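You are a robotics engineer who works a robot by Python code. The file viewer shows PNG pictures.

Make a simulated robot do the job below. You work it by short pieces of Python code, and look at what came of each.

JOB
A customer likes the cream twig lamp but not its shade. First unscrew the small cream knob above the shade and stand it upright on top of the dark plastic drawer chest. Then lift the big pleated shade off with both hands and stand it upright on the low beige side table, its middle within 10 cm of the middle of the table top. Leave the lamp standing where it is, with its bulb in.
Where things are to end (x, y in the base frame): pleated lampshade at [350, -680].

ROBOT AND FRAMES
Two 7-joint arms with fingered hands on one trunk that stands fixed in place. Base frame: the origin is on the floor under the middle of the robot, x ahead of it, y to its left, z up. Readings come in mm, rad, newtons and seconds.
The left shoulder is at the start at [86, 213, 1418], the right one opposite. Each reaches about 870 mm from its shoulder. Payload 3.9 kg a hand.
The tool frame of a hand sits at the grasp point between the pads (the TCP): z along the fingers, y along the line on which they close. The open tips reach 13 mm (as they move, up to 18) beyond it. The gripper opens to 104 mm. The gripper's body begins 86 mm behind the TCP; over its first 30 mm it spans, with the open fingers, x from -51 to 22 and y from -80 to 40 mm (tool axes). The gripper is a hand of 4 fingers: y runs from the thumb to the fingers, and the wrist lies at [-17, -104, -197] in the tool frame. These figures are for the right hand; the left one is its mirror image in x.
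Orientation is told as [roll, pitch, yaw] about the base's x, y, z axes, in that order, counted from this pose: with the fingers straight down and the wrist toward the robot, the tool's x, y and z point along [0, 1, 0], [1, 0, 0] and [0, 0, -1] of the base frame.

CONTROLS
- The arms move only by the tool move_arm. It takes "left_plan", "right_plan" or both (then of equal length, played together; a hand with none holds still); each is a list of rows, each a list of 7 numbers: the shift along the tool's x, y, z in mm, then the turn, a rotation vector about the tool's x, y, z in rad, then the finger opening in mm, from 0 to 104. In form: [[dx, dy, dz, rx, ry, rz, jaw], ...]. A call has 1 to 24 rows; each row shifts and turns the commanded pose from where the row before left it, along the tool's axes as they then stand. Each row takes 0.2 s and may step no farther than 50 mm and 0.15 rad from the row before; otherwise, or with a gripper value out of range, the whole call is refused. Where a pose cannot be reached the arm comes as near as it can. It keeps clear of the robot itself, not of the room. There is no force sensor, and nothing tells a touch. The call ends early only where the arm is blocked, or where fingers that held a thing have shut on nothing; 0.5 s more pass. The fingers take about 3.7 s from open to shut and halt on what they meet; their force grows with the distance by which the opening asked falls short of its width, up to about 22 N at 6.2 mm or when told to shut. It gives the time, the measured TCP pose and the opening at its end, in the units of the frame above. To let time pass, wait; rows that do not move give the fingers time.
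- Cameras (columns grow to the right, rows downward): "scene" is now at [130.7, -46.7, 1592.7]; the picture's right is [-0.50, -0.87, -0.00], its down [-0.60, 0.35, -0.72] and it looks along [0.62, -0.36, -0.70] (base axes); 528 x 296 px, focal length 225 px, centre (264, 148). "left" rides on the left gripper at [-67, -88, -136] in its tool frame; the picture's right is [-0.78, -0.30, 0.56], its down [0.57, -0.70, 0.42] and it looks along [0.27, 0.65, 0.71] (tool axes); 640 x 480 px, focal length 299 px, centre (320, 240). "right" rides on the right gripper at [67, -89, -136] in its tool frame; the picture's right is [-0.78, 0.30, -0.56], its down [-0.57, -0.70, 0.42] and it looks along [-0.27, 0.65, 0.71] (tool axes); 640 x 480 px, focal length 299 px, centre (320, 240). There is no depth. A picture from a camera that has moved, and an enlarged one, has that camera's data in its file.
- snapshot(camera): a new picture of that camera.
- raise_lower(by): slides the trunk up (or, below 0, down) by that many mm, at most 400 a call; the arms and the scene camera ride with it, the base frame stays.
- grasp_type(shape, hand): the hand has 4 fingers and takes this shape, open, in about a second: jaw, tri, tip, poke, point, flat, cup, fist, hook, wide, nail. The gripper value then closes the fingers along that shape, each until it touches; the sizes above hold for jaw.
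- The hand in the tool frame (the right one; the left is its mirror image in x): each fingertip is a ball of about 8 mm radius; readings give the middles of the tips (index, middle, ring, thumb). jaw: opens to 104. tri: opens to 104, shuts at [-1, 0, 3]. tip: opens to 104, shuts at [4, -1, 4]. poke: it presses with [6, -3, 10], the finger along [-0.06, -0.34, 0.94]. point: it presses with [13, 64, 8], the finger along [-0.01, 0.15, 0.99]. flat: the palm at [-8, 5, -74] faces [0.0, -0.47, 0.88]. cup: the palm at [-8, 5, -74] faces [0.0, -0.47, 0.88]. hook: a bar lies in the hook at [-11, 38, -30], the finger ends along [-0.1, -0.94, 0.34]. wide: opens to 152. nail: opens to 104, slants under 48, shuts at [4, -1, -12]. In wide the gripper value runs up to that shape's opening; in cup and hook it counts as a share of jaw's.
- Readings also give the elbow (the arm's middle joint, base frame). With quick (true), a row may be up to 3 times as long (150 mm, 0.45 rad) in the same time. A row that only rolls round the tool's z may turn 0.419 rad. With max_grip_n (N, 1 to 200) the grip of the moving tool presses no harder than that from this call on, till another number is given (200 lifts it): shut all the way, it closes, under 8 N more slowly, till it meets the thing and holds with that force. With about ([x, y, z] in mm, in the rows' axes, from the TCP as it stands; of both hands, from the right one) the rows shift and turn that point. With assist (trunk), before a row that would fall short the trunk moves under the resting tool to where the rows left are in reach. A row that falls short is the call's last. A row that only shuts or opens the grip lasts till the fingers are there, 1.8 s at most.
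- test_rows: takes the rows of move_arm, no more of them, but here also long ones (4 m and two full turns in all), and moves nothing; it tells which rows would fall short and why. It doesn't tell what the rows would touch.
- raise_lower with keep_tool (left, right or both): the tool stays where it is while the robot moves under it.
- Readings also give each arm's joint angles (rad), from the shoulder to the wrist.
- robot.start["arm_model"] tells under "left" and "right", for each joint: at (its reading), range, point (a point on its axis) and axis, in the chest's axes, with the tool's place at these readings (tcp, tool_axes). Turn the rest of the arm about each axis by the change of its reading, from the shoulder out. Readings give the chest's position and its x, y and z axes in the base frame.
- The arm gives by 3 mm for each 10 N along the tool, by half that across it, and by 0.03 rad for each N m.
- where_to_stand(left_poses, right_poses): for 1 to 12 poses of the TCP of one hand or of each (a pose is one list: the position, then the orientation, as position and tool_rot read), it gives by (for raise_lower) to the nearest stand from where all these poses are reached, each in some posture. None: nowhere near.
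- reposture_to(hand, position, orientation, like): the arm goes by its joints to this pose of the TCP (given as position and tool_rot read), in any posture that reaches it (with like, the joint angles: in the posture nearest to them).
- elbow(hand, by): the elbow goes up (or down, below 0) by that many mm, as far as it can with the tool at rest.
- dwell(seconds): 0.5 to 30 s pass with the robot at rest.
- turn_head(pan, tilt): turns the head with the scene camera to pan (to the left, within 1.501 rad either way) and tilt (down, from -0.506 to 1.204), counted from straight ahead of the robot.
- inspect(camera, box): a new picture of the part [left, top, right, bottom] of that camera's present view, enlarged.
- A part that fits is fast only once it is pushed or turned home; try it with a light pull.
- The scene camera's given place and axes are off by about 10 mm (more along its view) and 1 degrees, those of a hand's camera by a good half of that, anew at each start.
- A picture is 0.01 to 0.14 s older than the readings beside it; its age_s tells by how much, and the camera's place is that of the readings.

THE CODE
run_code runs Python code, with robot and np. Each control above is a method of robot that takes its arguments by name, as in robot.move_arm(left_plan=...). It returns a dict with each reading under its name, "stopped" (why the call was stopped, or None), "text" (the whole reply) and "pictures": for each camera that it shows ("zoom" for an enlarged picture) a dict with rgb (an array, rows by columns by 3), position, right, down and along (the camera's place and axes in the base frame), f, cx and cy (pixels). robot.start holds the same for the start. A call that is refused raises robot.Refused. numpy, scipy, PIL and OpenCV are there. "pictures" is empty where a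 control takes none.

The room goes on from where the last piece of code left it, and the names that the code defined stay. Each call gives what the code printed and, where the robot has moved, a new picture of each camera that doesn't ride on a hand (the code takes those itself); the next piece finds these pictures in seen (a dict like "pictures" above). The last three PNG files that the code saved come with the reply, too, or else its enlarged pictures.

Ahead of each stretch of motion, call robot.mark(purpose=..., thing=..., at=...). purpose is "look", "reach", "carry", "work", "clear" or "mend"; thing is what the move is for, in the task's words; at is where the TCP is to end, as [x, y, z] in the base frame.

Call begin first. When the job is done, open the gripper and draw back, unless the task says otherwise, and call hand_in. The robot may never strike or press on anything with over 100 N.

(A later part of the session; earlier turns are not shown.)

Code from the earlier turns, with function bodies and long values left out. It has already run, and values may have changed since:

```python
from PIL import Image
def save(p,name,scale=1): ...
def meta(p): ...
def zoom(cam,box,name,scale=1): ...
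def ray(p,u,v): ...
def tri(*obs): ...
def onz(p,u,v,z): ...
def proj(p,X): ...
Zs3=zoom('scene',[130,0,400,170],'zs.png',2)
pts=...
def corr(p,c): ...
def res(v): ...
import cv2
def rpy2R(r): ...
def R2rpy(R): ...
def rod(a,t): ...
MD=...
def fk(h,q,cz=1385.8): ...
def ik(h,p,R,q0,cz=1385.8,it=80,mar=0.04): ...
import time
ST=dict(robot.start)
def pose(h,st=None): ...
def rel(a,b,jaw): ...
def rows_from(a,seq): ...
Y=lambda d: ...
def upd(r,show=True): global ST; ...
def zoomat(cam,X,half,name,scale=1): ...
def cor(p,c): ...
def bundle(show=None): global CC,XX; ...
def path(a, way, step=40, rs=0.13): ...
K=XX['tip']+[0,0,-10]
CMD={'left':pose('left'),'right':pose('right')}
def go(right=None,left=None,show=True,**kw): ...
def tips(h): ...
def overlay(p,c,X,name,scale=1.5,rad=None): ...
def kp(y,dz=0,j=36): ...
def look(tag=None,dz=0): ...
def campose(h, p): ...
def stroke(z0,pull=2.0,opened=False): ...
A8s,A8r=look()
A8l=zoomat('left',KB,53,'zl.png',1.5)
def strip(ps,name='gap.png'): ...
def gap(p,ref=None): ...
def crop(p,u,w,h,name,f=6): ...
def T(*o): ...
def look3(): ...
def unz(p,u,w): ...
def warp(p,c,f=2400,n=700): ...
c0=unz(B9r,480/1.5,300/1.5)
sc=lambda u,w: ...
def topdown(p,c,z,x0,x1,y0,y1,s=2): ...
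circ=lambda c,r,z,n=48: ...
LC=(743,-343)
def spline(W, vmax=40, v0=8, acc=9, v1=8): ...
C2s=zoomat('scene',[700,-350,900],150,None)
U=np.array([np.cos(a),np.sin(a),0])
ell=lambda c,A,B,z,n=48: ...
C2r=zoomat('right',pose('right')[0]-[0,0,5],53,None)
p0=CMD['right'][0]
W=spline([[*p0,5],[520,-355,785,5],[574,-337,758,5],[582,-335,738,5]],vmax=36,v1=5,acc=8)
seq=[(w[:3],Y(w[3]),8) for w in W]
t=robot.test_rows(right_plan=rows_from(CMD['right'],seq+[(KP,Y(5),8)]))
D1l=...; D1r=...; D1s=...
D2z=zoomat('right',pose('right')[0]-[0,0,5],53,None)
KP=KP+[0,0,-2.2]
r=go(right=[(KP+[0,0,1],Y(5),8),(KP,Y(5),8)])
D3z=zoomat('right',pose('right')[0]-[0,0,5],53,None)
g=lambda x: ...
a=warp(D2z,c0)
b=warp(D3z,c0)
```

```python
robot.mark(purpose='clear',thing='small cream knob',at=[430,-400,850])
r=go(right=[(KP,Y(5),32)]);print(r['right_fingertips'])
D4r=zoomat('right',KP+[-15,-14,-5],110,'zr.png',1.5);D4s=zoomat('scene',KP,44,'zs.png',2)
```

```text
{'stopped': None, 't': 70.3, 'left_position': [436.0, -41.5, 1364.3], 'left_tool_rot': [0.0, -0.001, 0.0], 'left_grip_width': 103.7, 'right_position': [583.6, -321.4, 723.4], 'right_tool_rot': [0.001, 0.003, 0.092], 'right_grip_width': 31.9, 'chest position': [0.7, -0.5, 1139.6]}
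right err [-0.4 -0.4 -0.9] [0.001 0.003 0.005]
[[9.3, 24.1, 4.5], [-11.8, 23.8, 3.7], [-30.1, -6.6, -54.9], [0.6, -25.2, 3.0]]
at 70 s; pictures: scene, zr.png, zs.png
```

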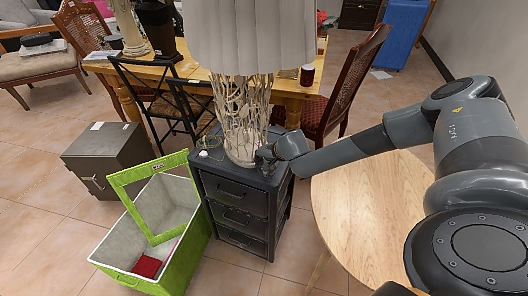

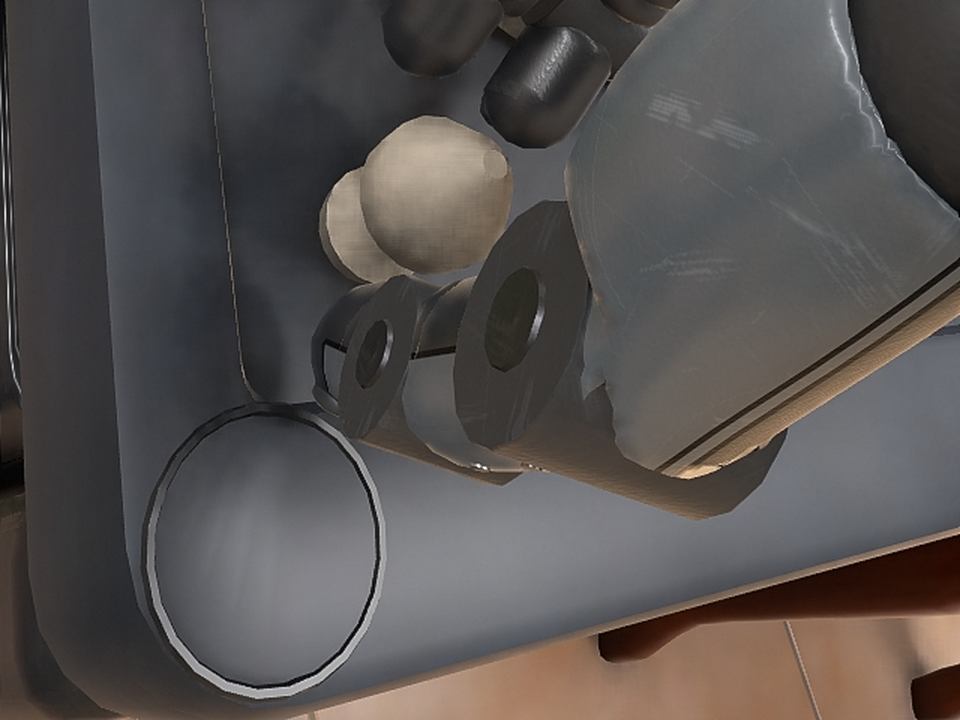

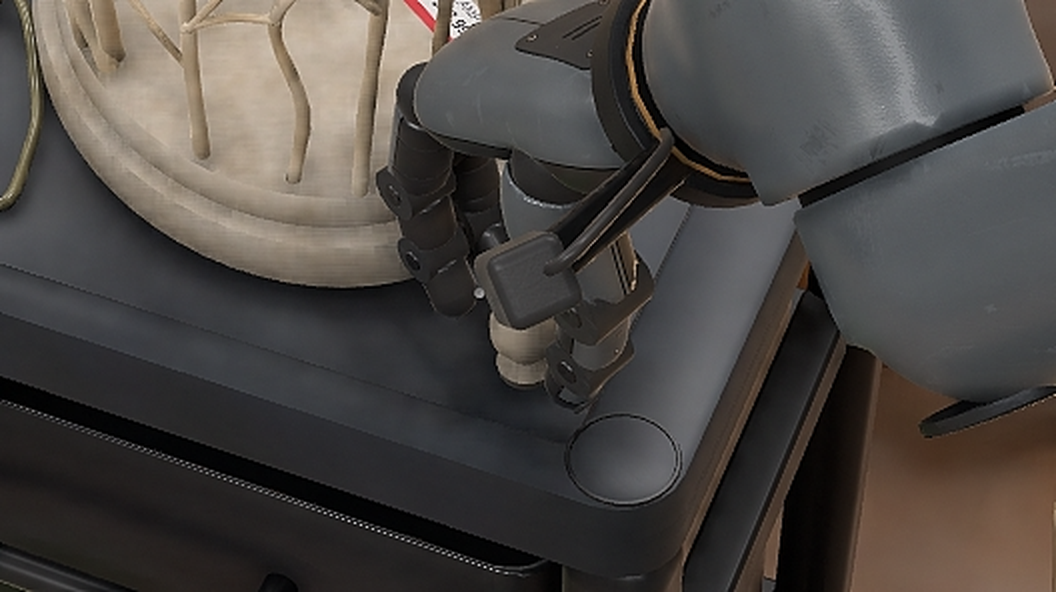

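```python
SA,SB,SN=179.5,112.7,2.8
def rim(u,side):
    v=side*SB*(1-abs(u/SA)**SN)**(1/SN)
    n=np.array([np.sign(u)*abs(u/SA)**(SN-1)/SA,side*abs(v/SB)**(SN-1)/SB,0]);return np.array([u,v,0.]),n/np.linalg.norm(n)
def grasp(u,side,alpha,beta,thumb_out=True,depth=22,out=3):
    # in shade frame (origin top centre). beta: wrist leans outward; alpha: wrist tilts toward -u
    p,n=rim(u,side);y=-n if thumb_out else n;z=np.array([0,0,-1.]);x=np.cross(y,z);R=np.array([x,y,z]).T
    t=np.cross([0,0,1],n)
    R=rod(t,np.radians(beta))@R
    R=rod(R[:,1]*(1 if (R[:,1][1]>0) else -1),-np.radians(alpha))@R
    c=p+n*(out+depth*0.18)+[0,0,-depth]
    return c-R@np.array([0,0,3.]),R
def world(g,c,yaw):
    Q=rod(np.array([0,0,1.]),np.radians(yaw));return np.array(c,float)+Q@g[0],Q@g[1]
WR={'right':np.array([-17,-104,-197.]),'left':np.array([17,-104,-197.])}
def wts(**k): return robot.where_to_stand(**{h+'_poses':[[*map(float,p),*map(float,R2rpy(R))] for p,R in v] for h,v in k.items()})['by']
S_0=([743,-343,1396],-11.3)
for uL,aL,bL in((-70,45,10),(-90,40,10),(-90,45,10),(-110,40,10),(-120,35,10),(-130,30,10)):
    gl=grasp(uL,1,aL,bL);w=gl[0]+gl[1]@WR['left'];dirn=np.degrees(np.arctan2(w[1],w[0]))
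    print('L',uL,aL,bL,np.round(w),round(np.hypot(*w[:2])),round(dirn),'start',wts(left=[world(gl,*S_0)]),'lift',wts(left=[world(gl,[650,-325,1690],-11.3)]),[ (dy,[wts(left=[world(gl,[350,-680+dy,886],d-dirn)]) for d in(80,90,100)]) for dy in(0,30,50,70,90)])
for uR,aR,bR,to in((65,45,-10,True),(65,50,-15,True),(65,45,-25,True),(45,30,-10,False),(60,30,-10,False),(75,35,-10,False),(-30,30,-10,True)):
    gr=grasp(uR,-1,aR,bR,to);w=gr[0]+gr[1]@WR['right'];p,R=world(gr,*S_0);ww=p+R@WR['right']
    print('R',uR,aR,bR,to,np.round(w),round(np.linalg.norm(ww-[88,-218,1500])),'start',wts(right=[(p,R)]),'lift',wts(right=[world(gr,[650,-325,1690],-11.3)]),[wts(right=[world(gr,[350,-630,886],y)]) for y in(-30,-45,-60)])
```

```text
L -70 45 10 [-215.  229.  111.] 314 133 start 300.0 lift 300.0 [(0, [None, None, None]), (30, [None, None, None]), (50, [None, None, None]), (70, [None, None, None]), (90, [None, None, None])]
L -90 40 10 [-230.  219.  122.] 318 136 start 300.0 lift 300.0 [(0, [None, None, None]), (30, [None, None, None]), (50, [None, None, None]), (70, [None, None, None]), (90, [-200.0, None, None])]
L -90 45 10 [-244.  215.  111.] 325 139 start 300.0 lift 300.0 [(0, [None, None, None]), (30, [None, None, None]), (50, [None, None, None]), (70, [None, None, None]), (90, [-200.0, None, None])]
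L -110 40 10 [-262.  198.  122.] 328 143 start 300.0 lift 300.0 [(0, [None, None, None]), (30, [None, None, None]), (50, [None, None, None]), (70, [None, None, None]), (90, [-300.0, None, None])]
L -120 35 10 [-265.  191.  131.] 327 144 start 300.0 lift 300.0 [(0, [None, None, None]), (30, [None, None, None]), (50, [None, None, None]), (70, [None, None, None]), (90, [None, -300.0, None])]
L -130 30 10 [-269.  183.  139.] 325 146 start 300.0 lift 300.0 [(0, [None, None, None]), (30, [None, None, None]), (50, [None, None, None]), (70, [None, None, None]), (90, [None, -300.0, None])]
R 65 45 -10 True [ -55. -206.  147.] 645 start None lift None [-100.0, -100.0, 0.0]
R 65 50 -15 True [ -69. -196.  142.] 628 start None lift None [-100.0, 0.0, 0.0]
R 65 45 -25 True [ -60. -160.  161.] 629 start None lift None [-100.0, 0.0, 0.0]
R 45 30 -10 False [-76.   6. 122.] 591 start 300.0 lift None [0.0, 0.0, 0.0]
R 60 30 -10 False [-65.   2. 122.] 602 start 300.0 lift None [0.0, 0.0, 0.0]
R 75 35 -10 False [-69.  -6. 112.] 598 start 300.0 lift None [0.0, 0.0, 0.0]
R -30 30 -10 True [-117. -188.  175.] 583 start 300.0 lift None [-100.0, 0.0, 0.0]
at 70 s; pictures: scene
```

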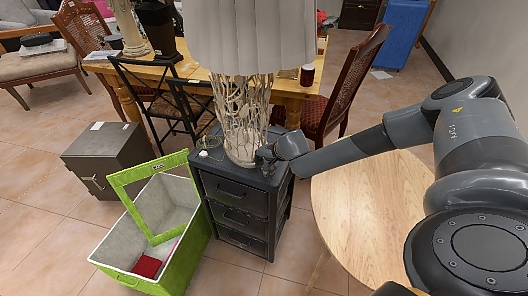

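```python
from scipy.optimize import minimize
rg=MD['left']['rg']
def f(q):
    x,R,P,A=fk('left',np.r_[q,0,0,0],0);return np.hypot(P[5][0]-350,P[5][1]+680)
for k in range(5):
    q0=np.random.uniform(rg[:4,0],rg[:4,1]);q0[0]=1.5;q0[1]=0
    s=minimize(f,q0,bounds=rg[:4]);x,R,P,A=fk('left',np.r_[s.x,0,0,0],0);print(round(s.fun),np.round(s.x,2),np.round(P[3]),np.round(P[5]))
CMD['left']=pose('left');print(CMD['left'][0],ST['left_joint angles'])
CZ=ST['chest position'][2]
def testL(g,c,yaw,cz):
    p,R=world(g,c,yaw);p=p+[0,0,CZ-cz]
    p1,R1=world(g,[600,-350,c[2]+150],-20);p1=p1+[0,0,CZ-cz]
    rs=[(np.array([350,-600,900.]),Y(0),50),(np.array([100,-750,900.]),Y(-60),50),(np.array([100,-750,900.]),Y(-60),50)]
    return robot.test_rows(left_plan=rows_from(CMD['left'],[(*CMD['left'],50),(p1,R1,50),(p,R,50)]),right_plan=rows_from(CMD['right'],rs))['text'].split('\nleft fingertips')[0]
gl=grasp(-100,1,42,10)
for cz in(800,900,1000,1100):
    t0=time.time();print(cz,testL(gl,[350,-680,886],-50,cz),round(time.time()-t0,1))
```

```text
356 [ 2.74 -0.4   2.57  0.03] [192. -15. 181.] [ 295. -329.  290.]
314 [ 2.49 -0.4  -1.89  0.56] [213. -33. 122.] [ 281. -374.  125.]
356 [ 2.74 -0.4   2.57  0.03] [192. -15. 181.] [ 295. -329.  290.]
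314 [ 2.49 -0.4  -1.89  0.56] [213. -33. 122.] [ 281. -374.  125.]
314 [ 2.49 -0.4  -1.89  0.56] [213. -33. 122.] [ 281. -374.  125.]
[ 436.   -41.5 1364.3] [2.217, 0.784, -0.967, 1.635, 1.695, -1.944, 1.386]
800 left hand would fall short: row 3 (row 3: the arm would meet the robot's body; short by 135.0 mm and 0.192 rad; no clear posture reaches the last pose from here; with assist the robot looks for a place from which the rows are in reach) 1.3
900 left hand would fall short: row 3 (row 3: the arm would meet the robot's body; short by 97.0 mm and 0.14 rad; no clear posture reaches the last pose from here; with assist the robot looks for a place from which the rows are in reach) 1.5
1000 left hand would fall short: row 3 (row 3: the arm would meet the robot's body; short by 86.0 mm and 0.122 rad; no clear posture reaches the last pose from here; with assist the robot looks for a place from which the rows are in reach) 1.0
1100 left hand would fall short: row 3 (row 3: the arm would meet the robot's body; short by 94.0 mm and 0.122 rad; no clear posture reaches the last pose from here; with assist the robot looks for a place from which the rows are in reach) 1.1
at 70 s; pictures: scene
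```

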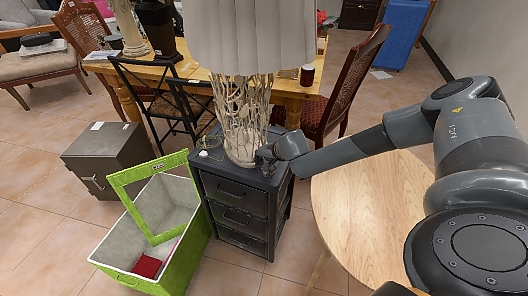

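```python
import re
def probe(g,dirn,dz):
    w=g[0]+g[1]@WR['left'];yaw=dirn-np.degrees(np.arctan2(w[1],w[0]));_,R=world(g,[0,0,0],yaw);e=np.array([np.cos(np.radians(dirn)),np.sin(np.radians(dirn)),0])
    ds=[600,520]+list(range(470,300,-10))
    seq=[(*CMD['left'],50)]+[(np.array([350,-680,CZ+dz])+e*d-R@WR['left'],R,50) for d in ds]
    rs=[(np.array([350,-600,900.]),Y(0),50)]+[(np.array([100,-750,900.]),Y(-60),50)]*len(ds)
    t=robot.test_rows(left_plan=rows_from(CMD['left'],seq),right_plan=rows_from(CMD['right'],rs))['text']
    m=re.search(r'\(row (\d+): ([^;]*); short by ([\d.]+) mm and ([\d.]+)',t)
    return (ds[int(m.group(1))-2],m.group(2)[-22:],m.group(3),m.group(4)) if m else t[:50]
for dz in(-200,-120,-50,20,90):
    print(dz,[probe(gl,d,dz) for d in(72,80,88)])
```

```text
-200 [(470, " meet the robot's body", '32.0', '0.0'), (440, " meet the robot's body", '4.0', '0.0'), (410, " meet the robot's body", '10.0', '0.0')]
-120 [(450, " meet the robot's body", '10.0', '0.0'), (430, " meet the robot's body", '10.0', '0.0'), (400, " meet the robot's body", '9.0', '0.0')]
-50 [(440, " meet the robot's body", '6.0', '0.0'), (400, " meet the robot's body", '7.0', '0.0'), (400, " meet the robot's body", '7.0', '0.0')]
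20 [(430, " meet the robot's body", '13.0', '0.0'), (400, " meet the robot's body", '4.0', '0.0'), (400, " meet the robot's body", '7.0', '0.0')]
90 [(440, " meet the robot's body", '9.0', '0.0'), (400, " meet the robot's body", '7.0', '0.0'), (390, " meet the robot's body", '7.0', '0.0')]
at 70 s; pictures: scene
```

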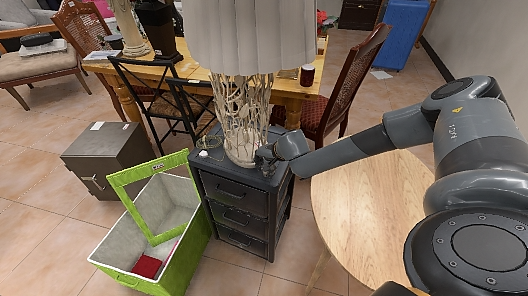

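```python
x8,R8=campose('right',A8r)
for n,s,l in(('PIP',(342,151),(221,327)),('DIP',(381,252),(294,410)),('tIP',(570,241),(593,332)),('tMCP',(606,113),(648,195)),('ringDIP',(478,88),(385,123))):
    X,e=T(('s',A8s,s[0]/2,s[1]/2),('l',A8l,l[0]/1.5,l[1]/1.5));print(n,np.round(R8.T@(X-x8),1),e)
x1,R1_=campose('right',D1r)
for n,s,l in(('PIP',(405,183),(281,277)),('DIP',(430,255),(322,338)),('MCP',(420,62),(305,178)),('cam',(540,240),(650,655)),('led',(487,254),(558,648))):
    X,e=T(('s',D1s,s[0]/2,s[1]/2),('l',D1l,l[0]/1.5,l[1]/1.5));print(n,np.round(R1_.T@(X-x1),1),e)
E1=zoomat('scene',KP+[-60,0,90],70,None)
x,R=campose('right',D4r)
overlay(E1,'s',[x+R@np.array(p) for p in([0,0,0],[-17,-104,-197],[-8,5,-74],[67,-89,-136])],'zs.png',2.5)
```

```text
PIP [ 18.9  34.  -31.8] [0.5, 0.5]
DIP [18.2 25.8 -9.1] [0.0, 0.0]
tIP [ 10.7 -22.3 -16.4] [0.1, 0.1]
tMCP [ 12.6 -33.9 -47.6] [0.4, 0.4]
ringDIP [-24.3  20.6 -34.4] [0.6, 0.6]
PIP [ 20.8  29.2 -36.3] [0.5, 0.5]
DIP [ 18.6  20.6 -11.8] [0.6, 0.6]
MCP [ 15.1  28.3 -81.9] [0.3, 0.3]
cam [  70.6  -99.9 -157.1] [0.7, 0.7]
led [  76.8  -89.2 -147. ] [0.4, 0.4]
at 70 s; pictures: zs.png
```

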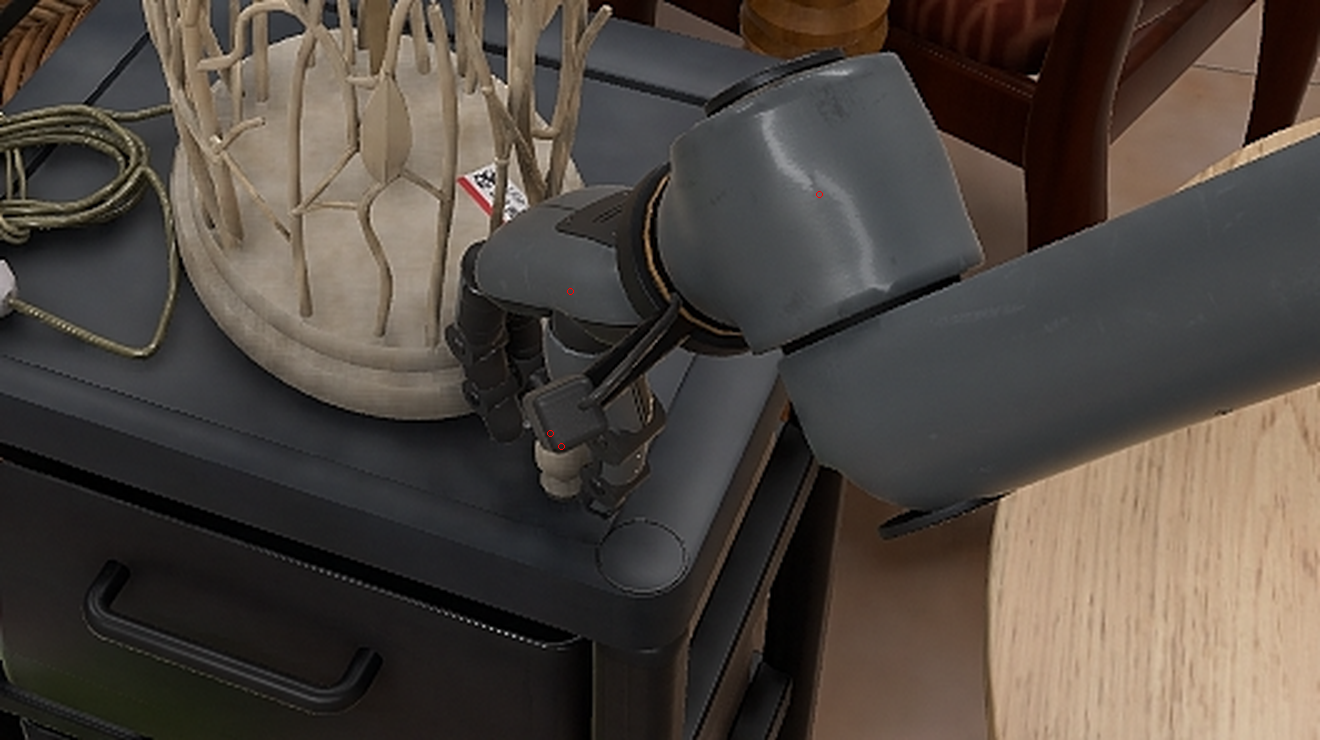

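```python
from scipy.spatial import cKDTree
th=np.linspace(0,2*np.pi,720,endpoint=False)
def sell(A,B):
    r=(np.abs(np.cos(th)/A)**SN+np.abs(np.sin(th)/B)**SN)**(-1/SN);return np.c_[r*np.cos(th),r*np.sin(th)]
WALL=np.vstack([np.c_[sell(SA+3+(241-SA-3)*d/266,SB+3+(163-SB-3)*d/266),np.full(720,-d)] for d in np.r_[np.arange(-2,60,2),np.arange(60,267,6)]])
SPK=np.vstack([np.linspace([0,0,-6],e,60) for e in([SA,0,0],[-SA,0,0],[0,SB,0],[0,-SB,0])])
TW=cKDTree(WALL);TS=cKDTree(SPK)
def seg(a,b,r,n=6): return [[*p,r] for p in np.linspace(a,b,n)]
def handpts(h,op=2):
    s=(op-2)/38;P=[];L=[]
    for x,xt,dz in((11,7,0),(-11,-11,0),(-34,-30,-4)):
        mcp=[x,24,-80+dz];pip=[(x+xt)/2,26+12*s,-37+dz];dip=[xt,17+16*s,-12+dz];tip=[xt,9+19*s,3+dz]
        P+=seg(mcp,pip,9)+seg(pip,dip,8.5)+seg(dip,tip,8);L+=['prox']*6+['mid']*6+['tip']*6
    b=[0,-35,-90];m=[0,-29-10*s,-47];i=[0,-17-15*s,-16];t=[0,-9-19*s,3]
    P+=seg(b,(np.array(b)+m)/2,19)+seg(m,i,10)+seg(i,t,8);L+=['thenar']*6+['tprox']*6+['tip']*6
    for x in(8,-12,-34):P+=seg([x,-56,-130],[x,18,-84],16);L+=['palm']*6
    P+=[[70,-96,-148,24]]+seg([-17,-104,-197],[-17,-70,-152],42,3);L+=['cam']+['wrist']*3
    P=np.array(P,float)
    if h=='left':P[:,0]*=-1
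    return P,np.array(L)
def grasp2(u,side,alpha,beta,gam=0,thumb_out=True,depth=22):
    p,R=grasp(u,side,alpha,beta,thumb_out,depth);return p,rod(np.array([0,0,1.]),np.radians(gam))@R
def clear(h,g,op=2):
    P,L=handpts(h,op);X=g[0]+P[:,:3]@g[1].T;d=TW.query(X)[0]-P[:,3];ds=TS.query(X)[0]-P[:,3]-2
    return {**{k:round(d[L==k].min()) for k in('mid','prox','tprox','thenar','palm','cam','wrist')},'spoke':round(ds.min())}
def mis(g,u,side):
    n=rim(u,side)[1]+[0,0,0.19];n/=np.linalg.norm(n);m=g[1].T@n;m*=np.sign(m[1]);return np.round(np.degrees([np.arctan2(m[0],m[1]),np.arctan2(m[2],m[1])]))
for a in((-110,45,10,0),(-120,40,10,0),(-120,40,15,0),(-130,35,10,0),(-130,40,5,0),(-130,35,15,0),(-140,30,10,0),(-140,30,15,0),(-140,35,15,-8),(-150,25,15,0),(-150,30,12,0),(-140,20,20,0),(-160,10,20,0)):
    g=grasp2(a[0],1,*a[1:]);w=g[0]+g[1]@WR['left'];print('L',a,round(np.hypot(*w[:2])),round(np.degrees(np.arctan2(w[1],w[0]))),round(w[2]),mis(g,a[0],1),clear('left',g))
def best_ik(h,p,R,cz,n=12,q0=None):
    out=[];rs=np.random.RandomState(0);rg=MD[h]['rg']
    for k in range(n):
        q=np.array([1.6,0.7,-1.0,0.9,1.0,-1.3,0.5])+rs.randn(7)*[.3,.4,.7,.3,1,.5,1.2];q,e=ik(h,p,R,np.clip(q,rg[:,0],rg[:,1]),cz,it=50,mar=0.02);out.append((round(e if e>1 else 0),-round(min(np.min(q-rg[:,0]),np.min(rg[:,1]-q)),2),np.round(q,2).tolist()))
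    return min(out)
for a in((90,50,-30,0,True),(100,50,-30,0,True),(110,50,-30,-10,True),(80,45,-25,-10,True),(95,35,-5,0,False),(110,35,-10,10,False),(125,35,-15,15,False)):
    g=grasp2(a[0],-1,*a[1:]);w=g[0]+g[1]@WR['right'];print('R',a,np.round(w),mis(g,a[0],-1),clear('right',g))
    print('    ',best_ik('right',*world(g,*S_0),1486),best_ik('right',*world(g,[630,-320,1690],-11.3),1486))
```

```text
L (-110, 45, 10, 0) 335 145 111 [-15.  15.] {'mid': 1, 'prox': 3, 'tprox': 11, 'thenar': 36, 'palm': 21, 'cam': 133, 'wrist': 100, 'spoke': 66}
L (-120, 40, 10, 0) 333 146 122 [-14.  16.] {'mid': 1, 'prox': 4, 'tprox': 11, 'thenar': 38, 'palm': 26, 'cam': 136, 'wrist': 103, 'spoke': 62}
L (-120, 40, 15, 0) 343 145 110 [-17.  20.] {'mid': -1, 'prox': 3, 'tprox': 11, 'thenar': 40, 'palm': 28, 'cam': 138, 'wrist': 105, 'spoke': 65}
L (-130, 35, 10, 0) 332 148 131 [-12.  17.] {'mid': 1, 'prox': 5, 'tprox': 11, 'thenar': 39, 'palm': 31, 'cam': 139, 'wrist': 106, 'spoke': 58}
L (-130, 40, 5, 0) 328 152 132 [-10.  12.] {'mid': 3, 'prox': 5, 'tprox': 10, 'thenar': 36, 'palm': 24, 'cam': 137, 'wrist': 102, 'spoke': 52}
L (-130, 35, 15, 0) 342 147 119 [-15.  22.] {'mid': -1, 'prox': 4, 'tprox': 12, 'thenar': 41, 'palm': 33, 'cam': 141, 'wrist': 108, 'spoke': 60}
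L (-140, 30, 10, 0) 330 151 139 [-11.  18.] {'mid': 1, 'prox': 6, 'tprox': 11, 'thenar': 41, 'palm': 35, 'cam': 142, 'wrist': 108, 'spoke': 52}
L (-140, 30, 15, 0) 342 149 127 [-14.  23.] {'mid': -1, 'prox': 6, 'tprox': 12, 'thenar': 43, 'palm': 37, 'cam': 144, 'wrist': 110, 'spoke': 55}
L (-140, 35, 15, -8) 348 148 119 [-9. 26.] {'mid': -3, 'prox': 1, 'tprox': 13, 'thenar': 45, 'palm': 36, 'cam': 149, 'wrist': 112, 'spoke': 55}
L (-150, 25, 15, 0) 341 153 133 [-12.  24.] {'mid': -1, 'prox': 7, 'tprox': 12, 'thenar': 44, 'palm': 40, 'cam': 146, 'wrist': 112, 'spoke': 49}
L (-150, 30, 12, 0) 339 156 134 [-12.  20.] {'mid': 0, 'prox': 5, 'tprox': 12, 'thenar': 42, 'palm': 36, 'cam': 144, 'wrist': 109, 'spoke': 44}
L (-140, 20, 20, 0) 343 143 124 [-12.  29.] {'mid': -3, 'prox': 9, 'tprox': 13, 'thenar': 46, 'palm': 44, 'cam': 148, 'wrist': 114, 'spoke': 63}
L (-160, 10, 20, 0) 348 151 130 [-6. 30.] {'mid': -4, 'prox': 12, 'tprox': 13, 'thenar': 48, 'palm': 48, 'cam': 152, 'wrist': 116, 'spoke': 49}
R (90, 50, -30, 0, True) [ -44. -160.  153.] [-15. -13.] {'mid': 9, 'prox': 19, 'tprox': 2, 'thenar': 16, 'palm': 12, 'cam': 86, 'wrist': 69, 'spoke': 1}
     (0, np.float64(-0.52), [1.36, 0.9, -0.83, 0.55, 1.62, -1.14, -2.24]) (0, np.float64(-0.62), [2.17, 1.23, -1.72, 0.8, 2.2, -1.39, -2.02])
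R (100, 50, -30, 0, True) [ -32. -165.  153.] [-15. -13.] {'mid': 9, 'prox': 19, 'tprox': 2, 'thenar': 16, 'palm': 11, 'cam': 89, 'wrist': 70, 'spoke': 8}
     (11, np.float64(-0.13), [1.51, 0.74, -0.78, 0.16, 1.59, -1.18, -2.48]) (0, np.float64(-0.55), [2.12, 1.12, -1.67, 0.6, 2.21, -1.46, -2.13])
R (110, 50, -30, -10, True) [ -27. -146.  153.] [ -8. -20.] {'mid': 11, 'prox': 25, 'tprox': 0, 'thenar': 14, 'palm': 19, 'cam': 73, 'wrist': 67, 'spoke': 20}
     (12, np.float64(-0.55), [1.36, 0.89, -0.88, 0.58, 1.59, -1.07, -2.13]) (0, np.float64(-0.59), [2.08, 1.11, -1.57, 0.64, 2.06, -1.42, -1.98])
R (80, 45, -25, -10, True) [ -49. -143.  161.] [ -3. -17.] {'mid': 11, 'prox': 25, 'tprox': 1, 'thenar': 17, 'palm': 27, 'cam': 69, 'wrist': 74, 'spoke': 9}
     (0, np.float64(-0.7), [1.37, 1.0, -1.04, 0.73, 1.67, -1.05, -1.81]) (0, np.float64(-0.64), [2.23, 1.22, -1.81, 0.85, 2.15, -1.36, -1.69])
R (95, 35, -5, 0, False) [-55. -26. 122.] [ 3. -5.] {'mid': 9, 'prox': 21, 'tprox': 5, 'thenar': 24, 'palm': 22, 'cam': 142, 'wrist': 62, 'spoke': 25}
     (0, np.float64(-0.78), [1.31, 0.93, -1.24, 0.92, 0.68, -1.22, 2.18]) (0, np.float64(-0.47), [2.1, 1.26, -1.74, 1.25, 1.18, -1.53, 2.03])
R (110, 35, -10, 10, False) [-62. -52. 112.] [-8. -6.] {'mid': 8, 'prox': 22, 'tprox': 5, 'thenar': 18, 'palm': 26, 'cam': 135, 'wrist': 46, 'spoke': 30}
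     (0, np.float64(-0.93), [1.25, 0.98, -1.19, 0.96, 0.63, -1.0, 2.0]) (0, np.float64(-0.66), [2.03, 1.34, -1.64, 1.32, 1.13, -1.34, 1.82])
R (125, 35, -15, 15, False) [-60. -73. 100.] [-14.  -5.] {'mid': 7, 'prox': 21, 'tprox': 5, 'thenar': 13, 'palm': 26, 'cam': 125, 'wrist': 34, 'spoke': 30}
     (0, np.float64(-0.89), [1.2, 0.98, -1.15, 0.92, 0.59, -0.8, 1.84]) (0, np.float64(-0.84), [1.95, 1.38, -1.58, 1.33, 1.12, -1.17, 1.66])
at 70 s; pictures: none, as the robot has not moved
```

```python
GL=grasp2(-125,1,38,14,0,True,22);GR=grasp2(118,-1,33,-10,8,False,22)
for h,g_ in(('left',GL),('right',GR)):
    w=g_[0]+g_[1]@WR[h];print(h,np.round(g_[0]),np.round(w),round(np.hypot(*w[:2])),round(np.degrees(np.arctan2(w[1],w[0]))),clear(h,g_),clear(h,g_,45))
for dz in(-40,20,80,140):
    print(dz,[(d,)+probe(GL,d,dz) for d in(84,90,96)])
def armpts(h,q,cz):
    x,R,P,A=fk(h,q,cz);W=P[5];F=P[4]+A[4]*((W-P[4])@A[4]);Ue=P[2]+A[2]*((P[3]-P[2])@A[2])
    return np.array(seg(P[1],Ue,65)+[[*P[3],65]]+seg(P[4],(P[4]+F)/2,50)+seg((P[4]+F)/2,F,42)+seg(F+(F-W)*0.2,W,42))
LAMP=np.array([[743,-343,z] for z in range(1100,1395,5)]+[np.array([743,-343,1285])+52*np.cos(t)*U+[0,0,98*np.sin(t)] for t in np.linspace(0,2*np.pi,60)]+sum([circ(LC,32,z,16) for z in(1230,1260,1290)],[])+circ(LC,15,1383,12)+sum([ell((743,-335),135,100,z) for z in(900,1000,1100)],[]),float)
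BODY=np.array([[40,0,200,120],[0,0,0,150],[0,-120,0,120],[0,0,-200,150],[0,0,-400,150]],float)
def sim(S,qL,qR,cz,pr=True):
    for s in S:
        c,yaw=s[:3],s[3];Q=rod(np.array([0,0,1.]),np.radians(yaw));o=[]
        qL,eL=ik('left',*world(GL,c,yaw),qL,cz);qR,eR=ik('right',*world(GR,c,yaw),qR,cz)
        for h,q in(('left',qL),('right',qR)):
            P=armpts(h,q,cz);o.append(round((TW.query((P[:,:3]-c)@Q)[0]-P[:,3]).min()))
        B=BODY+[0,0,cz,0]
        if pr:print(np.round(s),'e',round(eL),round(eR),'arm',o,'lamp',round(TW.query((LAMP-c)@Q)[0].min()),'body',round((TW.query((B[:,:3]-c)@Q)[0]-B[:,3]).min()),np.round(qL,1),np.round(qR,1),np.round(fk('right',qR,cz)[2][3]))
    return qL,qR
def follow(h,seq,q,cz):
    for p,R,_ in seq:
        q,e=ik(h,p,R,q,cz)
        if e>1:print('short',h,np.round(p),round(e))
    return q
qR=np.array(ST['right_joint angles']);qL=np.array(ST['left_joint angles'])
pR,RR=world(GR,*S_0);pL,RL=world(GL,*S_0);print(pR,R2rpy(RR),pL,R2rpy(RL))
qR=follow('right',path((KP+[0,0,350],Y(5),0),[(np.array([420,-420,1180.]),Y(5),0),(np.array([430,-480,1480.]),Y(-10),0),(pR+[0,0,70],RR,0),(pR,RR,0)]),qR,1487)
qL=follow('left',path((CMD['left'][0]+[0,0,350],Y(0),0),[(pL+[0,0,70],RL,0),(pL,RL,0)]),qL,1487)
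SP=spline([[743,-343,1396,-11.3],[743,-343,1440,-11.3],[705,-345,1570,-14],[650,-375,1675,-20],[595,-440,1692,-27],[520,-510,1660,-36],[450,-560,1520,-46],[400,-585,1380,-54]],vmax=35)
qL2,qR2=sim(SP,qL,qR,1487)
```

```text
left [-130.  102.  -20.] [-285.  188.  116.] 341 147 {'mid': 0, 'prox': 3, 'tprox': 12, 'thenar': 40, 'palm': 30, 'cam': 139, 'wrist': 106, 'spoke': 62} {'mid': 16, 'prox': 14, 'tprox': 27, 'thenar': 45, 'palm': 30, 'cam': 139, 'wrist': 106, 'spoke': 51}
right [ 119. -105.  -20.] [-50. -50. 116.] 70 -135 {'mid': 8, 'prox': 22, 'tprox': 5, 'thenar': 20, 'palm': 28, 'cam': 138, 'wrist': 51, 'spoke': 36} {'mid': 26, 'prox': 34, 'tprox': 22, 'thenar': 23, 'palm': 28, 'cam': 138, 'wrist': 51, 'spoke': 36}
-40 [(84, 420, " meet the robot's body", '7.0', '0.0'), (90, 390, " meet the robot's body", '9.0', '0.0'), (96, 390, " meet the robot's body", '10.0', '0.0')]
20 [(84, 390, " meet the robot's body", '9.0', '0.0'), (90, 390, " meet the robot's body", '10.0', '0.0'), (96, 390, " meet the robot's body", '10.0', '0.0')]
80 [(84, 390, " meet the robot's body", '6.0', '0.0'), (90, 390, " meet the robot's body", '9.0', '0.0'), (96, 390, " meet the robot's body", '10.0', '0.0')]
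140 [(84, 400, " meet the robot's body", '4.0', '0.0'), (90, 390, " meet the robot's body", '7.0', '0.0'), (96, 390, " meet the robot's body", '10.0', '0.0')]
[ 838.79166636 -469.67322048 1376.47778783] [ 0.57595865 -0.17453293 -1.27032305] [ 635.80826964 -217.47088882 1376.2938104 ] [ 0.66322512 -0.2443461  -1.35566211]
[ 743. -343. 1404.  -11.] e 0 0 arm [159, 10] lamp 68 body 428 [ 1.6  0.5 -1.5  1.6  0.6 -0.7  0.5] [ 1.2  0.8 -0.8  0.8  0.4 -1.1  1.8] [ 341. -359. 1457.]
[ 743. -343. 1420.  -11.] e 0 0 arm [159, 6] lamp 79 body 430 [ 1.7  0.5 -1.5  1.6  0.7 -0.7  0.5] [ 1.2  0.8 -0.8  0.8  0.4 -1.1  1.7] [ 343. -358. 1465.]
[ 743. -343. 1446.  -11.] e 0 0 arm [159, 1] lamp 99 body 433 [ 1.7  0.5 -1.4  1.6  0.8 -0.7  0.4] [ 1.3  0.8 -0.8  0.8  0.5 -1.1  1.7] [ 346. -355. 1477.]
[ 738. -343. 1480.  -12.] e 0 0 arm [158, -7] lamp 115 body 425 [ 1.8  0.5 -1.4  1.6  0.9 -0.7  0.4] [ 1.3  0.8 -0.8  0.8  0.5 -1.2  1.7] [ 346. -357. 1491.]
[ 728. -344. 1512.  -12.] e 0 0 arm [158, -15] lamp 118 body 413 [ 1.8  0.5 -1.4  1.6  1.  -0.7  0.3] [ 1.3  0.9 -0.8  0.8  0.5 -1.2  1.6] [ 342. -364. 1502.]
[ 715. -344. 1544.  -13.] e 0 0 arm [158, -24] lamp 120 body 401 [ 1.9  0.6 -1.4  1.6  1.1 -0.7  0.3] [ 1.3  0.9 -0.7  0.9  0.5 -1.3  1.6] [ 338. -371. 1513.]
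[ 703. -345. 1576.  -14.] e 0 0 arm [158, -31] lamp 120 body 391 [ 1.9  0.6 -1.3  1.6  1.2 -0.8  0.2] [ 1.4  0.9 -0.7  0.9  0.5 -1.4  1.6] [ 334. -375. 1525.]
[ 691. -349. 1608.  -15.] e 0 0 arm [158, -36] lamp 118 body 384 [ 2.   0.6 -1.3  1.6  1.3 -0.8  0.2] [ 1.4  1.  -0.7  0.9  0.5 -1.4  1.6] [ 332. -377. 1539.]
[ 677. -357. 1638.  -17.] e 0 0 arm [157, -43] lamp 111 body 369 [ 2.   0.6 -1.3  1.5  1.4 -0.8  0.1] [ 1.5  1.  -0.7  0.9  0.5 -1.5  1.5] [ 328. -379. 1554.]
[ 660. -368. 1666.  -19.] e 0 0 arm [157, -49] lamp 97 body 352 [ 2.1  0.6 -1.2  1.5  1.4 -0.9  0. ] [ 1.5  1.  -0.7  0.9  0.5 -1.5  1.5] [ 322. -384. 1566.]
[ 638. -387. 1681.  -22.] e 0 0 arm [157, -46] lamp 73 body 336 [ 2.1  0.5 -1.2  1.4  1.5 -0.9 -0. ] [ 1.5  1.1 -0.7  1.   0.5 -1.6  1.5] [ 309. -400. 1568.]
[ 617. -413. 1689.  -24.] e 0 0 arm [157, -43] lamp 51 body 327 [ 2.1  0.5 -1.2  1.4  1.5 -0.9 -0.1] [ 1.5  1.2 -0.6  1.1  0.5 -1.6  1.5] [ 294. -416. 1568.]
[ 595. -440. 1692.  -27.] e 0 0 arm [157, -44] lamp 38 body 319 [ 2.1  0.4 -1.1  1.3  1.6 -0.9 -0.1] [ 1.4  1.2 -0.6  1.1  0.5 -1.6  1.5] [ 277. -433. 1566.]
[ 571. -464. 1688.  -30.] e 0 0 arm [157, -43] lamp 44 body 311 [ 2.1  0.4 -1.1  1.3  1.6 -0.8 -0.2] [ 1.3  1.3 -0.6  1.2  0.6 -1.7  1.5] [ 255. -452. 1559.]
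[ 548. -486. 1678.  -33.] e 0 0 arm [157, -47] lamp 60 body 305 [ 2.1  0.3 -1.1  1.3  1.6 -0.8 -0.2] [ 1.2  1.4 -0.5  1.3  0.6 -1.7  1.6] [ 227. -470. 1552.]
[ 524. -507. 1663.  -35.] e 0 0 arm [157, -44] lamp 87 body 300 [ 2.1  0.3 -1.1  1.3  1.6 -0.8 -0.2] [ 1.   1.5 -0.4  1.4  0.7 -1.7  1.6] [ 194. -486. 1547.]
[ 504. -523. 1642.  -38.] e 0 0 arm [157, -44] lamp 113 body 298 [ 2.1  0.3 -1.1  1.3  1.5 -0.7 -0.2] [ 0.8  1.7 -0.3  1.5  0.7 -1.6  1.7] [ 154. -498. 1548.]
[ 488. -535. 1614.  -40.] e 0 0 arm [157, -23] lamp 128 body 300 [ 2.1  0.3 -1.2  1.4  1.5 -0.7 -0.2] [ 0.3  1.8  0.   1.6  0.8 -1.6  1.8] [ 114. -503. 1558.]
[ 475. -544. 1584.  -42.] e 0 0 arm [157, -26] lamp 139 body 303 [ 2.   0.2 -1.2  1.4  1.5 -0.6 -0.1] [ 0.1  1.7  0.3  1.6  0.7 -1.6  1.8] [ 104. -510. 1522.]
[ 463. -552. 1553.  -44.] e 0 0 arm [157, -28] lamp 151 body 306 [ 2.   0.2 -1.2  1.5  1.4 -0.6 -0.1] [-0.   1.5  0.4  1.7  0.6 -1.6  1.8] [  95. -513. 1488.]
[ 451. -560. 1521.  -46.] e 0 0 arm [157, -28] lamp 167 body 309 [ 2.   0.2 -1.3  1.5  1.3 -0.5 -0.1] [-0.1  1.4  0.5  1.7  0.5 -1.6  1.8] [  82. -512. 1460.]
[ 438. -567. 1490.  -48.] e 0 0 arm [157, -26] lamp 165 body 312 [ 1.9  0.2 -1.3  1.5  1.3 -0.5 -0.1] [-0.2  1.3  0.5  1.8  0.5 -1.6  1.9] [  67. -509. 1436.]
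[ 426. -573. 1459.  -50.] e 0 0 arm [157, -23] lamp 152 body 315 [ 1.9  0.1 -1.4  1.5  1.2 -0.4 -0. ] [-0.3  1.3  0.6  1.8  0.4 -1.6  1.9] [  51. -504. 1416.]
[ 415. -579. 1427.  -51.] e 0 0 arm [157, -19] lamp 145 body 318 [ 1.8  0.1 -1.4  1.5  1.2 -0.4 -0. ] [-0.3  1.2  0.6  1.8  0.3 -1.6  1.9] [  35. -498. 1399.]
[ 407. -582. 1403.  -53.] e 0 0 arm [157, -15] lamp 144 body 321 [ 1.8  0.1 -1.4  1.5  1.1 -0.4 -0. ] [-0.4  1.2  0.6  1.9  0.3 -1.6  1.9] [  24. -493. 1388.]
[ 402. -584. 1387.  -54.] e 0 0 arm [157, -12] lamp 145 body 320 [ 1.8  0.1 -1.5  1.5  1.1 -0.3 -0.1] [-0.4  1.1  0.5  1.9  0.3 -1.6  2. ] [  17. -489. 1381.]
[ 400. -585. 1380.  -54.] e 0 0 arm [157, -10] lamp 146 body 319 [ 1.7  0.1 -1.5  1.5  1.1 -0.3 -0.1] [-0.4  1.1  0.5  1.9  0.3 -1.6  2. ] [  14. -487. 1378.]
at 70 s; pictures: scene
```

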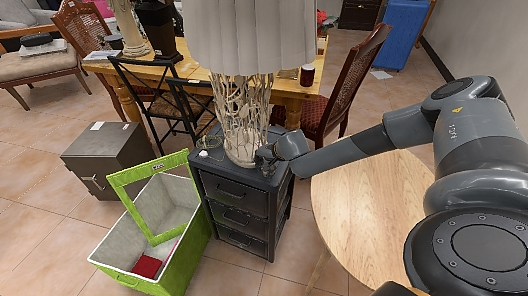

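```python
# how well does the min-norm model predict the robot's elbow?
q=follow('right',path((np.array([363,-440,1613.]),Y(0),0),[(np.array([747,-338,1463.]),Y(-70),0)],15),MD['right']['at'],1487);print(np.round(q,2),np.round(fk('right',q,1487)[2][3]),'real [364,-304,1549]')
W=spline([[742,-343,1419,35],[738,-343,1445,26],[700,-348,1462,23],[560,-372,1458,15],[455,-392,1400,8],[420,-400,1290,5],[415,-400,1150,5]],vmax=15)
q=follow('right',[(w[:3],Y(w[3]),8) for w in W],np.array([1.361, 1.005, -0.817, 0.949, 1.63, -1.316, -0.414]),1487);print(np.round(q,2),np.round(fk('right',q,1487)[2][3]),'real [70,-497,1584]',ST['right_joint angles'])
def swivel(h,q,cz,dz):
    p,R,P,A=fk(h,q,cz);z1=P[3][2]+dz
    for _ in range(80):
        x,Rx,P,A=fk(h,q,cz);J=np.vstack([np.cross(A,x-P).T,200*A.T]);n=np.linalg.svd(J)[2][-1]
        g=(np.cross(A[:3],P[3]-P[:3]).T@n[:3])[2]
        if abs(g)<6 or (z1-P[3][2])*np.sign(dz)<2:break
        q2,e=ik(h,p,R,q+0.06*n*np.sign(g*dz),cz)
        if e>1:break
        q=q2
    return q
SPk=SP[[0,3,6,9,11,13,15,17,20,23,26]]
def evalR(a,up):
    g=grasp2(a[0],-1,*a[1:]);p,R=world(g,*S_0);q=np.array([1.3,0.95,-0.9,1.1,1.1,-1.4,0.5])
    for pp,RR_,_ in path((K,Y(-5),0),[(p,R,0)],60,0.35): q,e=ik('right',pp,RR_,q,1487)
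    if e>1:return 'short %d'%e
    if up:q=swivel('right',q,1487,up)
    o=[];em=0;el=round(fk('right',q,1487)[2][3][2]);q4=q[3]
    for s in SPk:
        c,yaw=s[:3],s[3];Q=rod(np.array([0,0,1.]),np.radians(yaw));q,e=ik('right',*world(g,c,yaw),q,1487);em=max(em,e);q4=min(q4,q[3])
        P=armpts('right',q,1487);o.append(round((TW.query((P[:,:3]-c)@Q)[0]-P[:,3]).min()))
    return el,round(q4,2),round(em),o
for a in((118,33,-10,8,False),(100,35,0,0,False),(100,40,0,15,False),(80,30,0,10,False),(60,25,0,10,False),(80,45,-25,-10,True),(80,52,-25,-8,True),(90,55,-25,-10,True),(75,55,-15,-10,True),(85,60,-15,-12,True)):
    g_=grasp2(a[0],-1,*a[1:]);print(a,np.round(g_[0]+g_[1]@WR['right']),mis(g_,a[0],-1),clear('right',g_));print('    ',evalR(a,0),evalR(a,200))
```

```text
[ 1.55  0.69 -1.01  0.78  0.77 -1.8   1.45] [ 369. -297. 1540.] real [364,-304,1549]
short right [ 424. -399. 1320.] 2
short right [ 422. -400. 1306.] 4
short right [ 420. -400. 1291.] 5
[ 0.9   2.03 -1.82  2.23 -0.04 -0.21  1.68] [  69. -497. 1585.] real [70,-497,1584] [1.025, 1.347, -1.754, 1.749, 0.403, -0.408, 1.456]
(118, 33, -10, 8, False) [-50. -50. 116.] [-6. -5.] {'mid': 8, 'prox': 22, 'tprox': 5, 'thenar': 20, 'palm': 28, 'cam': 138, 'wrist': 51, 'spoke': 36}
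     (1458, np.float64(0.8), 0, [12, -5, -29, -46, -47, -47, -46, -2, 44, 35, 32]) (1592, np.float64(0.93), 0, [55, 49, 35, 17, 10, 3, -5, -12, -13, 1, 24])
(100, 35, 0, 0, False) [-48. -42. 132.] [ 6. -9.] {'mid': 10, 'prox': 23, 'tprox': 4, 'thenar': 23, 'palm': 24, 'cam': 142, 'wrist': 62, 'spoke': 30}
     (1465, np.float64(0.76), 0, [25, 9, -20, -44, -45, -47, -49, -13, 62, 64, 60]) (1601, np.float64(0.89), 0, [78, 65, 51, 32, 24, 18, 11, 5, 3, 13, 31])
(100, 40, 0, 15, False) [-73. -89. 120.] [ -5. -18.] {'mid': 11, 'prox': 27, 'tprox': 0, 'thenar': 13, 'palm': 31, 'cam': 128, 'wrist': 42, 'spoke': 32}
     (1448, np.float64(1.01), 0, [23, 8, -11, -30, -36, -35, -16, 31, 29, 20, 23]) (1614, np.float64(1.1), 0, [32, 45, 45, 33, 25, 16, 5, -6, -8, 28, 28])
(80, 30, 0, 10, False) [-61. -54. 143.] [ -3. -14.] {'mid': 11, 'prox': 26, 'tprox': 2, 'thenar': 23, 'palm': 35, 'cam': 142, 'wrist': 66, 'spoke': 34}
     (1466, np.float64(0.89), 0, [36, 20, -4, -31, -41, -43, -29, 20, 70, 65, 62]) (1620, np.float64(0.99), 0, [82, 79, 63, 42, 35, 28, 19, 11, 5, 25, 48])
(60, 25, 0, 10, False) [-63. -43. 152.] [ -4. -14.] {'mid': 11, 'prox': 26, 'tprox': 2, 'thenar': 27, 'palm': 38, 'cam': 144, 'wrist': 76, 'spoke': 28}
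     (1472, np.float64(0.9), 0, [44, 28, 1, -25, -36, -28, -9, 18, 60, 80, 78]) (1627, np.float64(1.0), 0, [89, 88, 71, 50, 43, 36, 28, 19, 12, 28, 51])
(80, 45, -25, -10, True) [ -49. -143.  161.] [ -3. -17.] {'mid': 11, 'prox': 25, 'tprox': 1, 'thenar': 17, 'palm': 27, 'cam': 69, 'wrist': 74, 'spoke': 9}
     (1507, np.float64(0.6), 0, [99, 83, 59, 34, 27, 27, 41, 73, 110, 111, 108]) (1578, np.float64(0.33), 0, [119, 112, 104, 77, 79, 77, 70, 57, 51, 98, 103])
(80, 52, -25, -8, True) [ -66. -155.  146.] [ -6. -15.] {'mid': 10, 'prox': 23, 'tprox': 2, 'thenar': 13, 'palm': 17, 'cam': 69, 'wrist': 64, 'spoke': -2}
     (1494, np.float64(0.86), 0, [95, 80, 61, 42, 37, 38, 53, 82, 100, 97, 92]) (1597, np.float64(0.68), 11, [107, 107, 107, 88, 82, 74, 67, 50, 48, 89, 85])
(90, 55, -25, -10, True) [ -62. -157.  139.] [ -6. -16.] {'mid': 11, 'prox': 24, 'tprox': 2, 'thenar': 10, 'palm': 14, 'cam': 66, 'wrist': 59, 'spoke': 1}
     (1492, np.float64(0.83), 0, [90, 76, 57, 39, 34, 35, 50, 79, 94, 91, 87]) (1587, np.float64(0.64), 9, [101, 101, 101, 83, 78, 70, 62, 47, 45, 82, 78])
(75, 55, -15, -10, True) [ -81. -178.  129.] [  2. -10.] {'mid': 10, 'prox': 22, 'tprox': 4, 'thenar': 12, 'palm': 12, 'cam': 66, 'wrist': 59, 'spoke': -1}
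     (1482, np.float64(0.99), 8, [100, 86, 72, 56, 53, 57, 75, 90, 95, 94, 100]) (1592, np.float64(0.83), 8, [101, 101, 101, 94, 89, 80, 65, 56, 73, 94, 100])
(85, 60, -15, -12, True) [ -81. -180.  116.] [  3. -12.] {'mid': 11, 'prox': 23, 'tprox': 4, 'thenar': 8, 'palm': 7, 'cam': 64, 'wrist': 50, 'spoke': -5}
     (1478, np.float64(1.0), 6, [90, 81, 69, 55, 53, 57, 69, 80, 84, 87, 90]) (1581, np.float64(0.84), 6, [91, 91, 91, 86, 80, 71, 58, 51, 67, 87, 90])
at 70 s; pictures: none, as the robot has not moved
```

```python
for a in((90,48,-24,-14,True,21),(95,50,-24,-15,True,21),(100,52,-24,-16,True,20),(95,52,-20,-18,True,20),(105,54,-22,-18,True,20),(95,50,-28,-10,True,20)):
    g_=grasp2(a[0],-1,*a[1:]);print(a,np.round(g_[0]+g_[1]@WR['right']),mis(g_,a[0],-1),clear('right',g_),clear('right',g_,45)['spoke']);print('    ',evalR(a,0))
for a in((-115,42,15,0,True,20),(-120,40,16,0,True,20),(-115,45,14,0,True,20)):
    g_=grasp2(a[0],1,*a[1:]);w=g_[0]+g_[1]@WR['left'];print('L',a,round(np.hypot(*w[:2])),round(np.degrees(np.arctan2(w[1],w[0]))),round(w[2]),mis(g_,a[0],1),clear('left',g_))
print([(d,)+probe(g_,d,-90) for d in(90,94,98,102)],[(d,)+probe(g_,d,0) for d in(90,94,98,102)])
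Sx=robot.snapshot(camera='scene')['pictures']['scene'];save(Sx,'s0.png',2.5)
print('chair top near',T(('s',Zs3,790/2,345/2),('s',C2s,1078/2.5,100/2.5)))
print('chair top far',T(('s',Zs3,910/2,246/2),('s',Sx,388,24)))
```

```text
(90, 48, -24, -14, True, 21) [ -48. -143.  155.] [ -0. -19.] {'mid': 12, 'prox': 27, 'tprox': 1, 'thenar': 15, 'palm': 27, 'cam': 62, 'wrist': 70, 'spoke': 14} 14
     (1505, np.float64(0.59), 0, [95, 79, 55, 31, 24, 25, 39, 69, 104, 103, 98])
(95, 50, -24, -15, True, 21) [ -47. -144.  151.] [ -0. -19.] {'mid': 12, 'prox': 27, 'tprox': 1, 'thenar': 14, 'palm': 25, 'cam': 60, 'wrist': 67, 'spoke': 14} 14
     (1503, np.float64(0.6), 0, [92, 77, 53, 30, 24, 24, 39, 68, 101, 99, 93])
(100, 52, -24, -16, True, 20) [ -47. -146.  147.] [ -0. -20.] {'mid': 12, 'prox': 27, 'tprox': 0, 'thenar': 13, 'palm': 24, 'cam': 59, 'wrist': 65, 'spoke': 16} 16
     (1502, np.float64(0.6), 0, [91, 75, 51, 30, 23, 24, 39, 67, 98, 95, 89])
(95, 52, -20, -18, True, 20) [ -55. -150.  144.] [  4. -19.] {'mid': 11, 'prox': 27, 'tprox': 1, 'thenar': 12, 'palm': 25, 'cam': 53, 'wrist': 63, 'spoke': 15} 15
     (1496, np.float64(0.74), 0, [89, 75, 54, 33, 27, 29, 43, 72, 95, 90, 82])
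(105, 54, -22, -18, True, 20) [ -47. -151.  141.] [  2. -20.] {'mid': 12, 'prox': 27, 'tprox': 1, 'thenar': 11, 'palm': 22, 'cam': 56, 'wrist': 61, 'spoke': 19} 19
     (1500, np.float64(0.6), 0, [88, 73, 50, 29, 24, 25, 39, 68, 94, 91, 85])
(95, 50, -28, -10, True, 20) [ -45. -144.  154.] [ -7. -19.] {'mid': 11, 'prox': 25, 'tprox': 1, 'thenar': 15, 'palm': 22, 'cam': 70, 'wrist': 69, 'spoke': 11} 11
     (1508, np.float64(0.49), 0, [96, 80, 54, 30, 24, 25, 38, 68, 105, 105, 101])
L (-115, 42, 15, 0, True, 20) 343 144 108 [-18.  20.] {'mid': -1, 'prox': 4, 'tprox': 11, 'thenar': 40, 'palm': 28, 'cam': 136, 'wrist': 105, 'spoke': 67}
L (-120, 40, 16, 0, True, 20) 345 145 109 [-18.  21.] {'mid': -1, 'prox': 4, 'tprox': 12, 'thenar': 41, 'palm': 30, 'cam': 138, 'wrist': 107, 'spoke': 65}
L (-115, 45, 14, 0, True, 20) 344 146 104 [-18.  18.] {'mid': 0, 'prox': 3, 'tprox': 11, 'thenar': 38, 'palm': 25, 'cam': 134, 'wrist': 103, 'spoke': 65}
[(90, 390, " meet the robot's body", '7.0', '0.0'), (94, 390, " meet the robot's body", '10.0', '0.0'), (98, 400, " meet the robot's body", '9.0', '0.0'), (102, 420, " meet the robot's body", '6.0', '0.0')] [(90, 390, " meet the robot's body", '10.0', '0.0'), (94, 390, " meet the robot's body", '10.0', '0.0'), (98, 400, " meet the robot's body", '9.0', '0.0'), (102, 410, " meet the robot's body", '10.0', '0.0')]
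chair top near (array([ 801.2, -880.2,  975.2]), [2.2, 2.2])
chair top far (array([  916.6, -1253.2,   990.6]), [6.5, 6.5])
at 70 s; pictures: scene, s0.png
```

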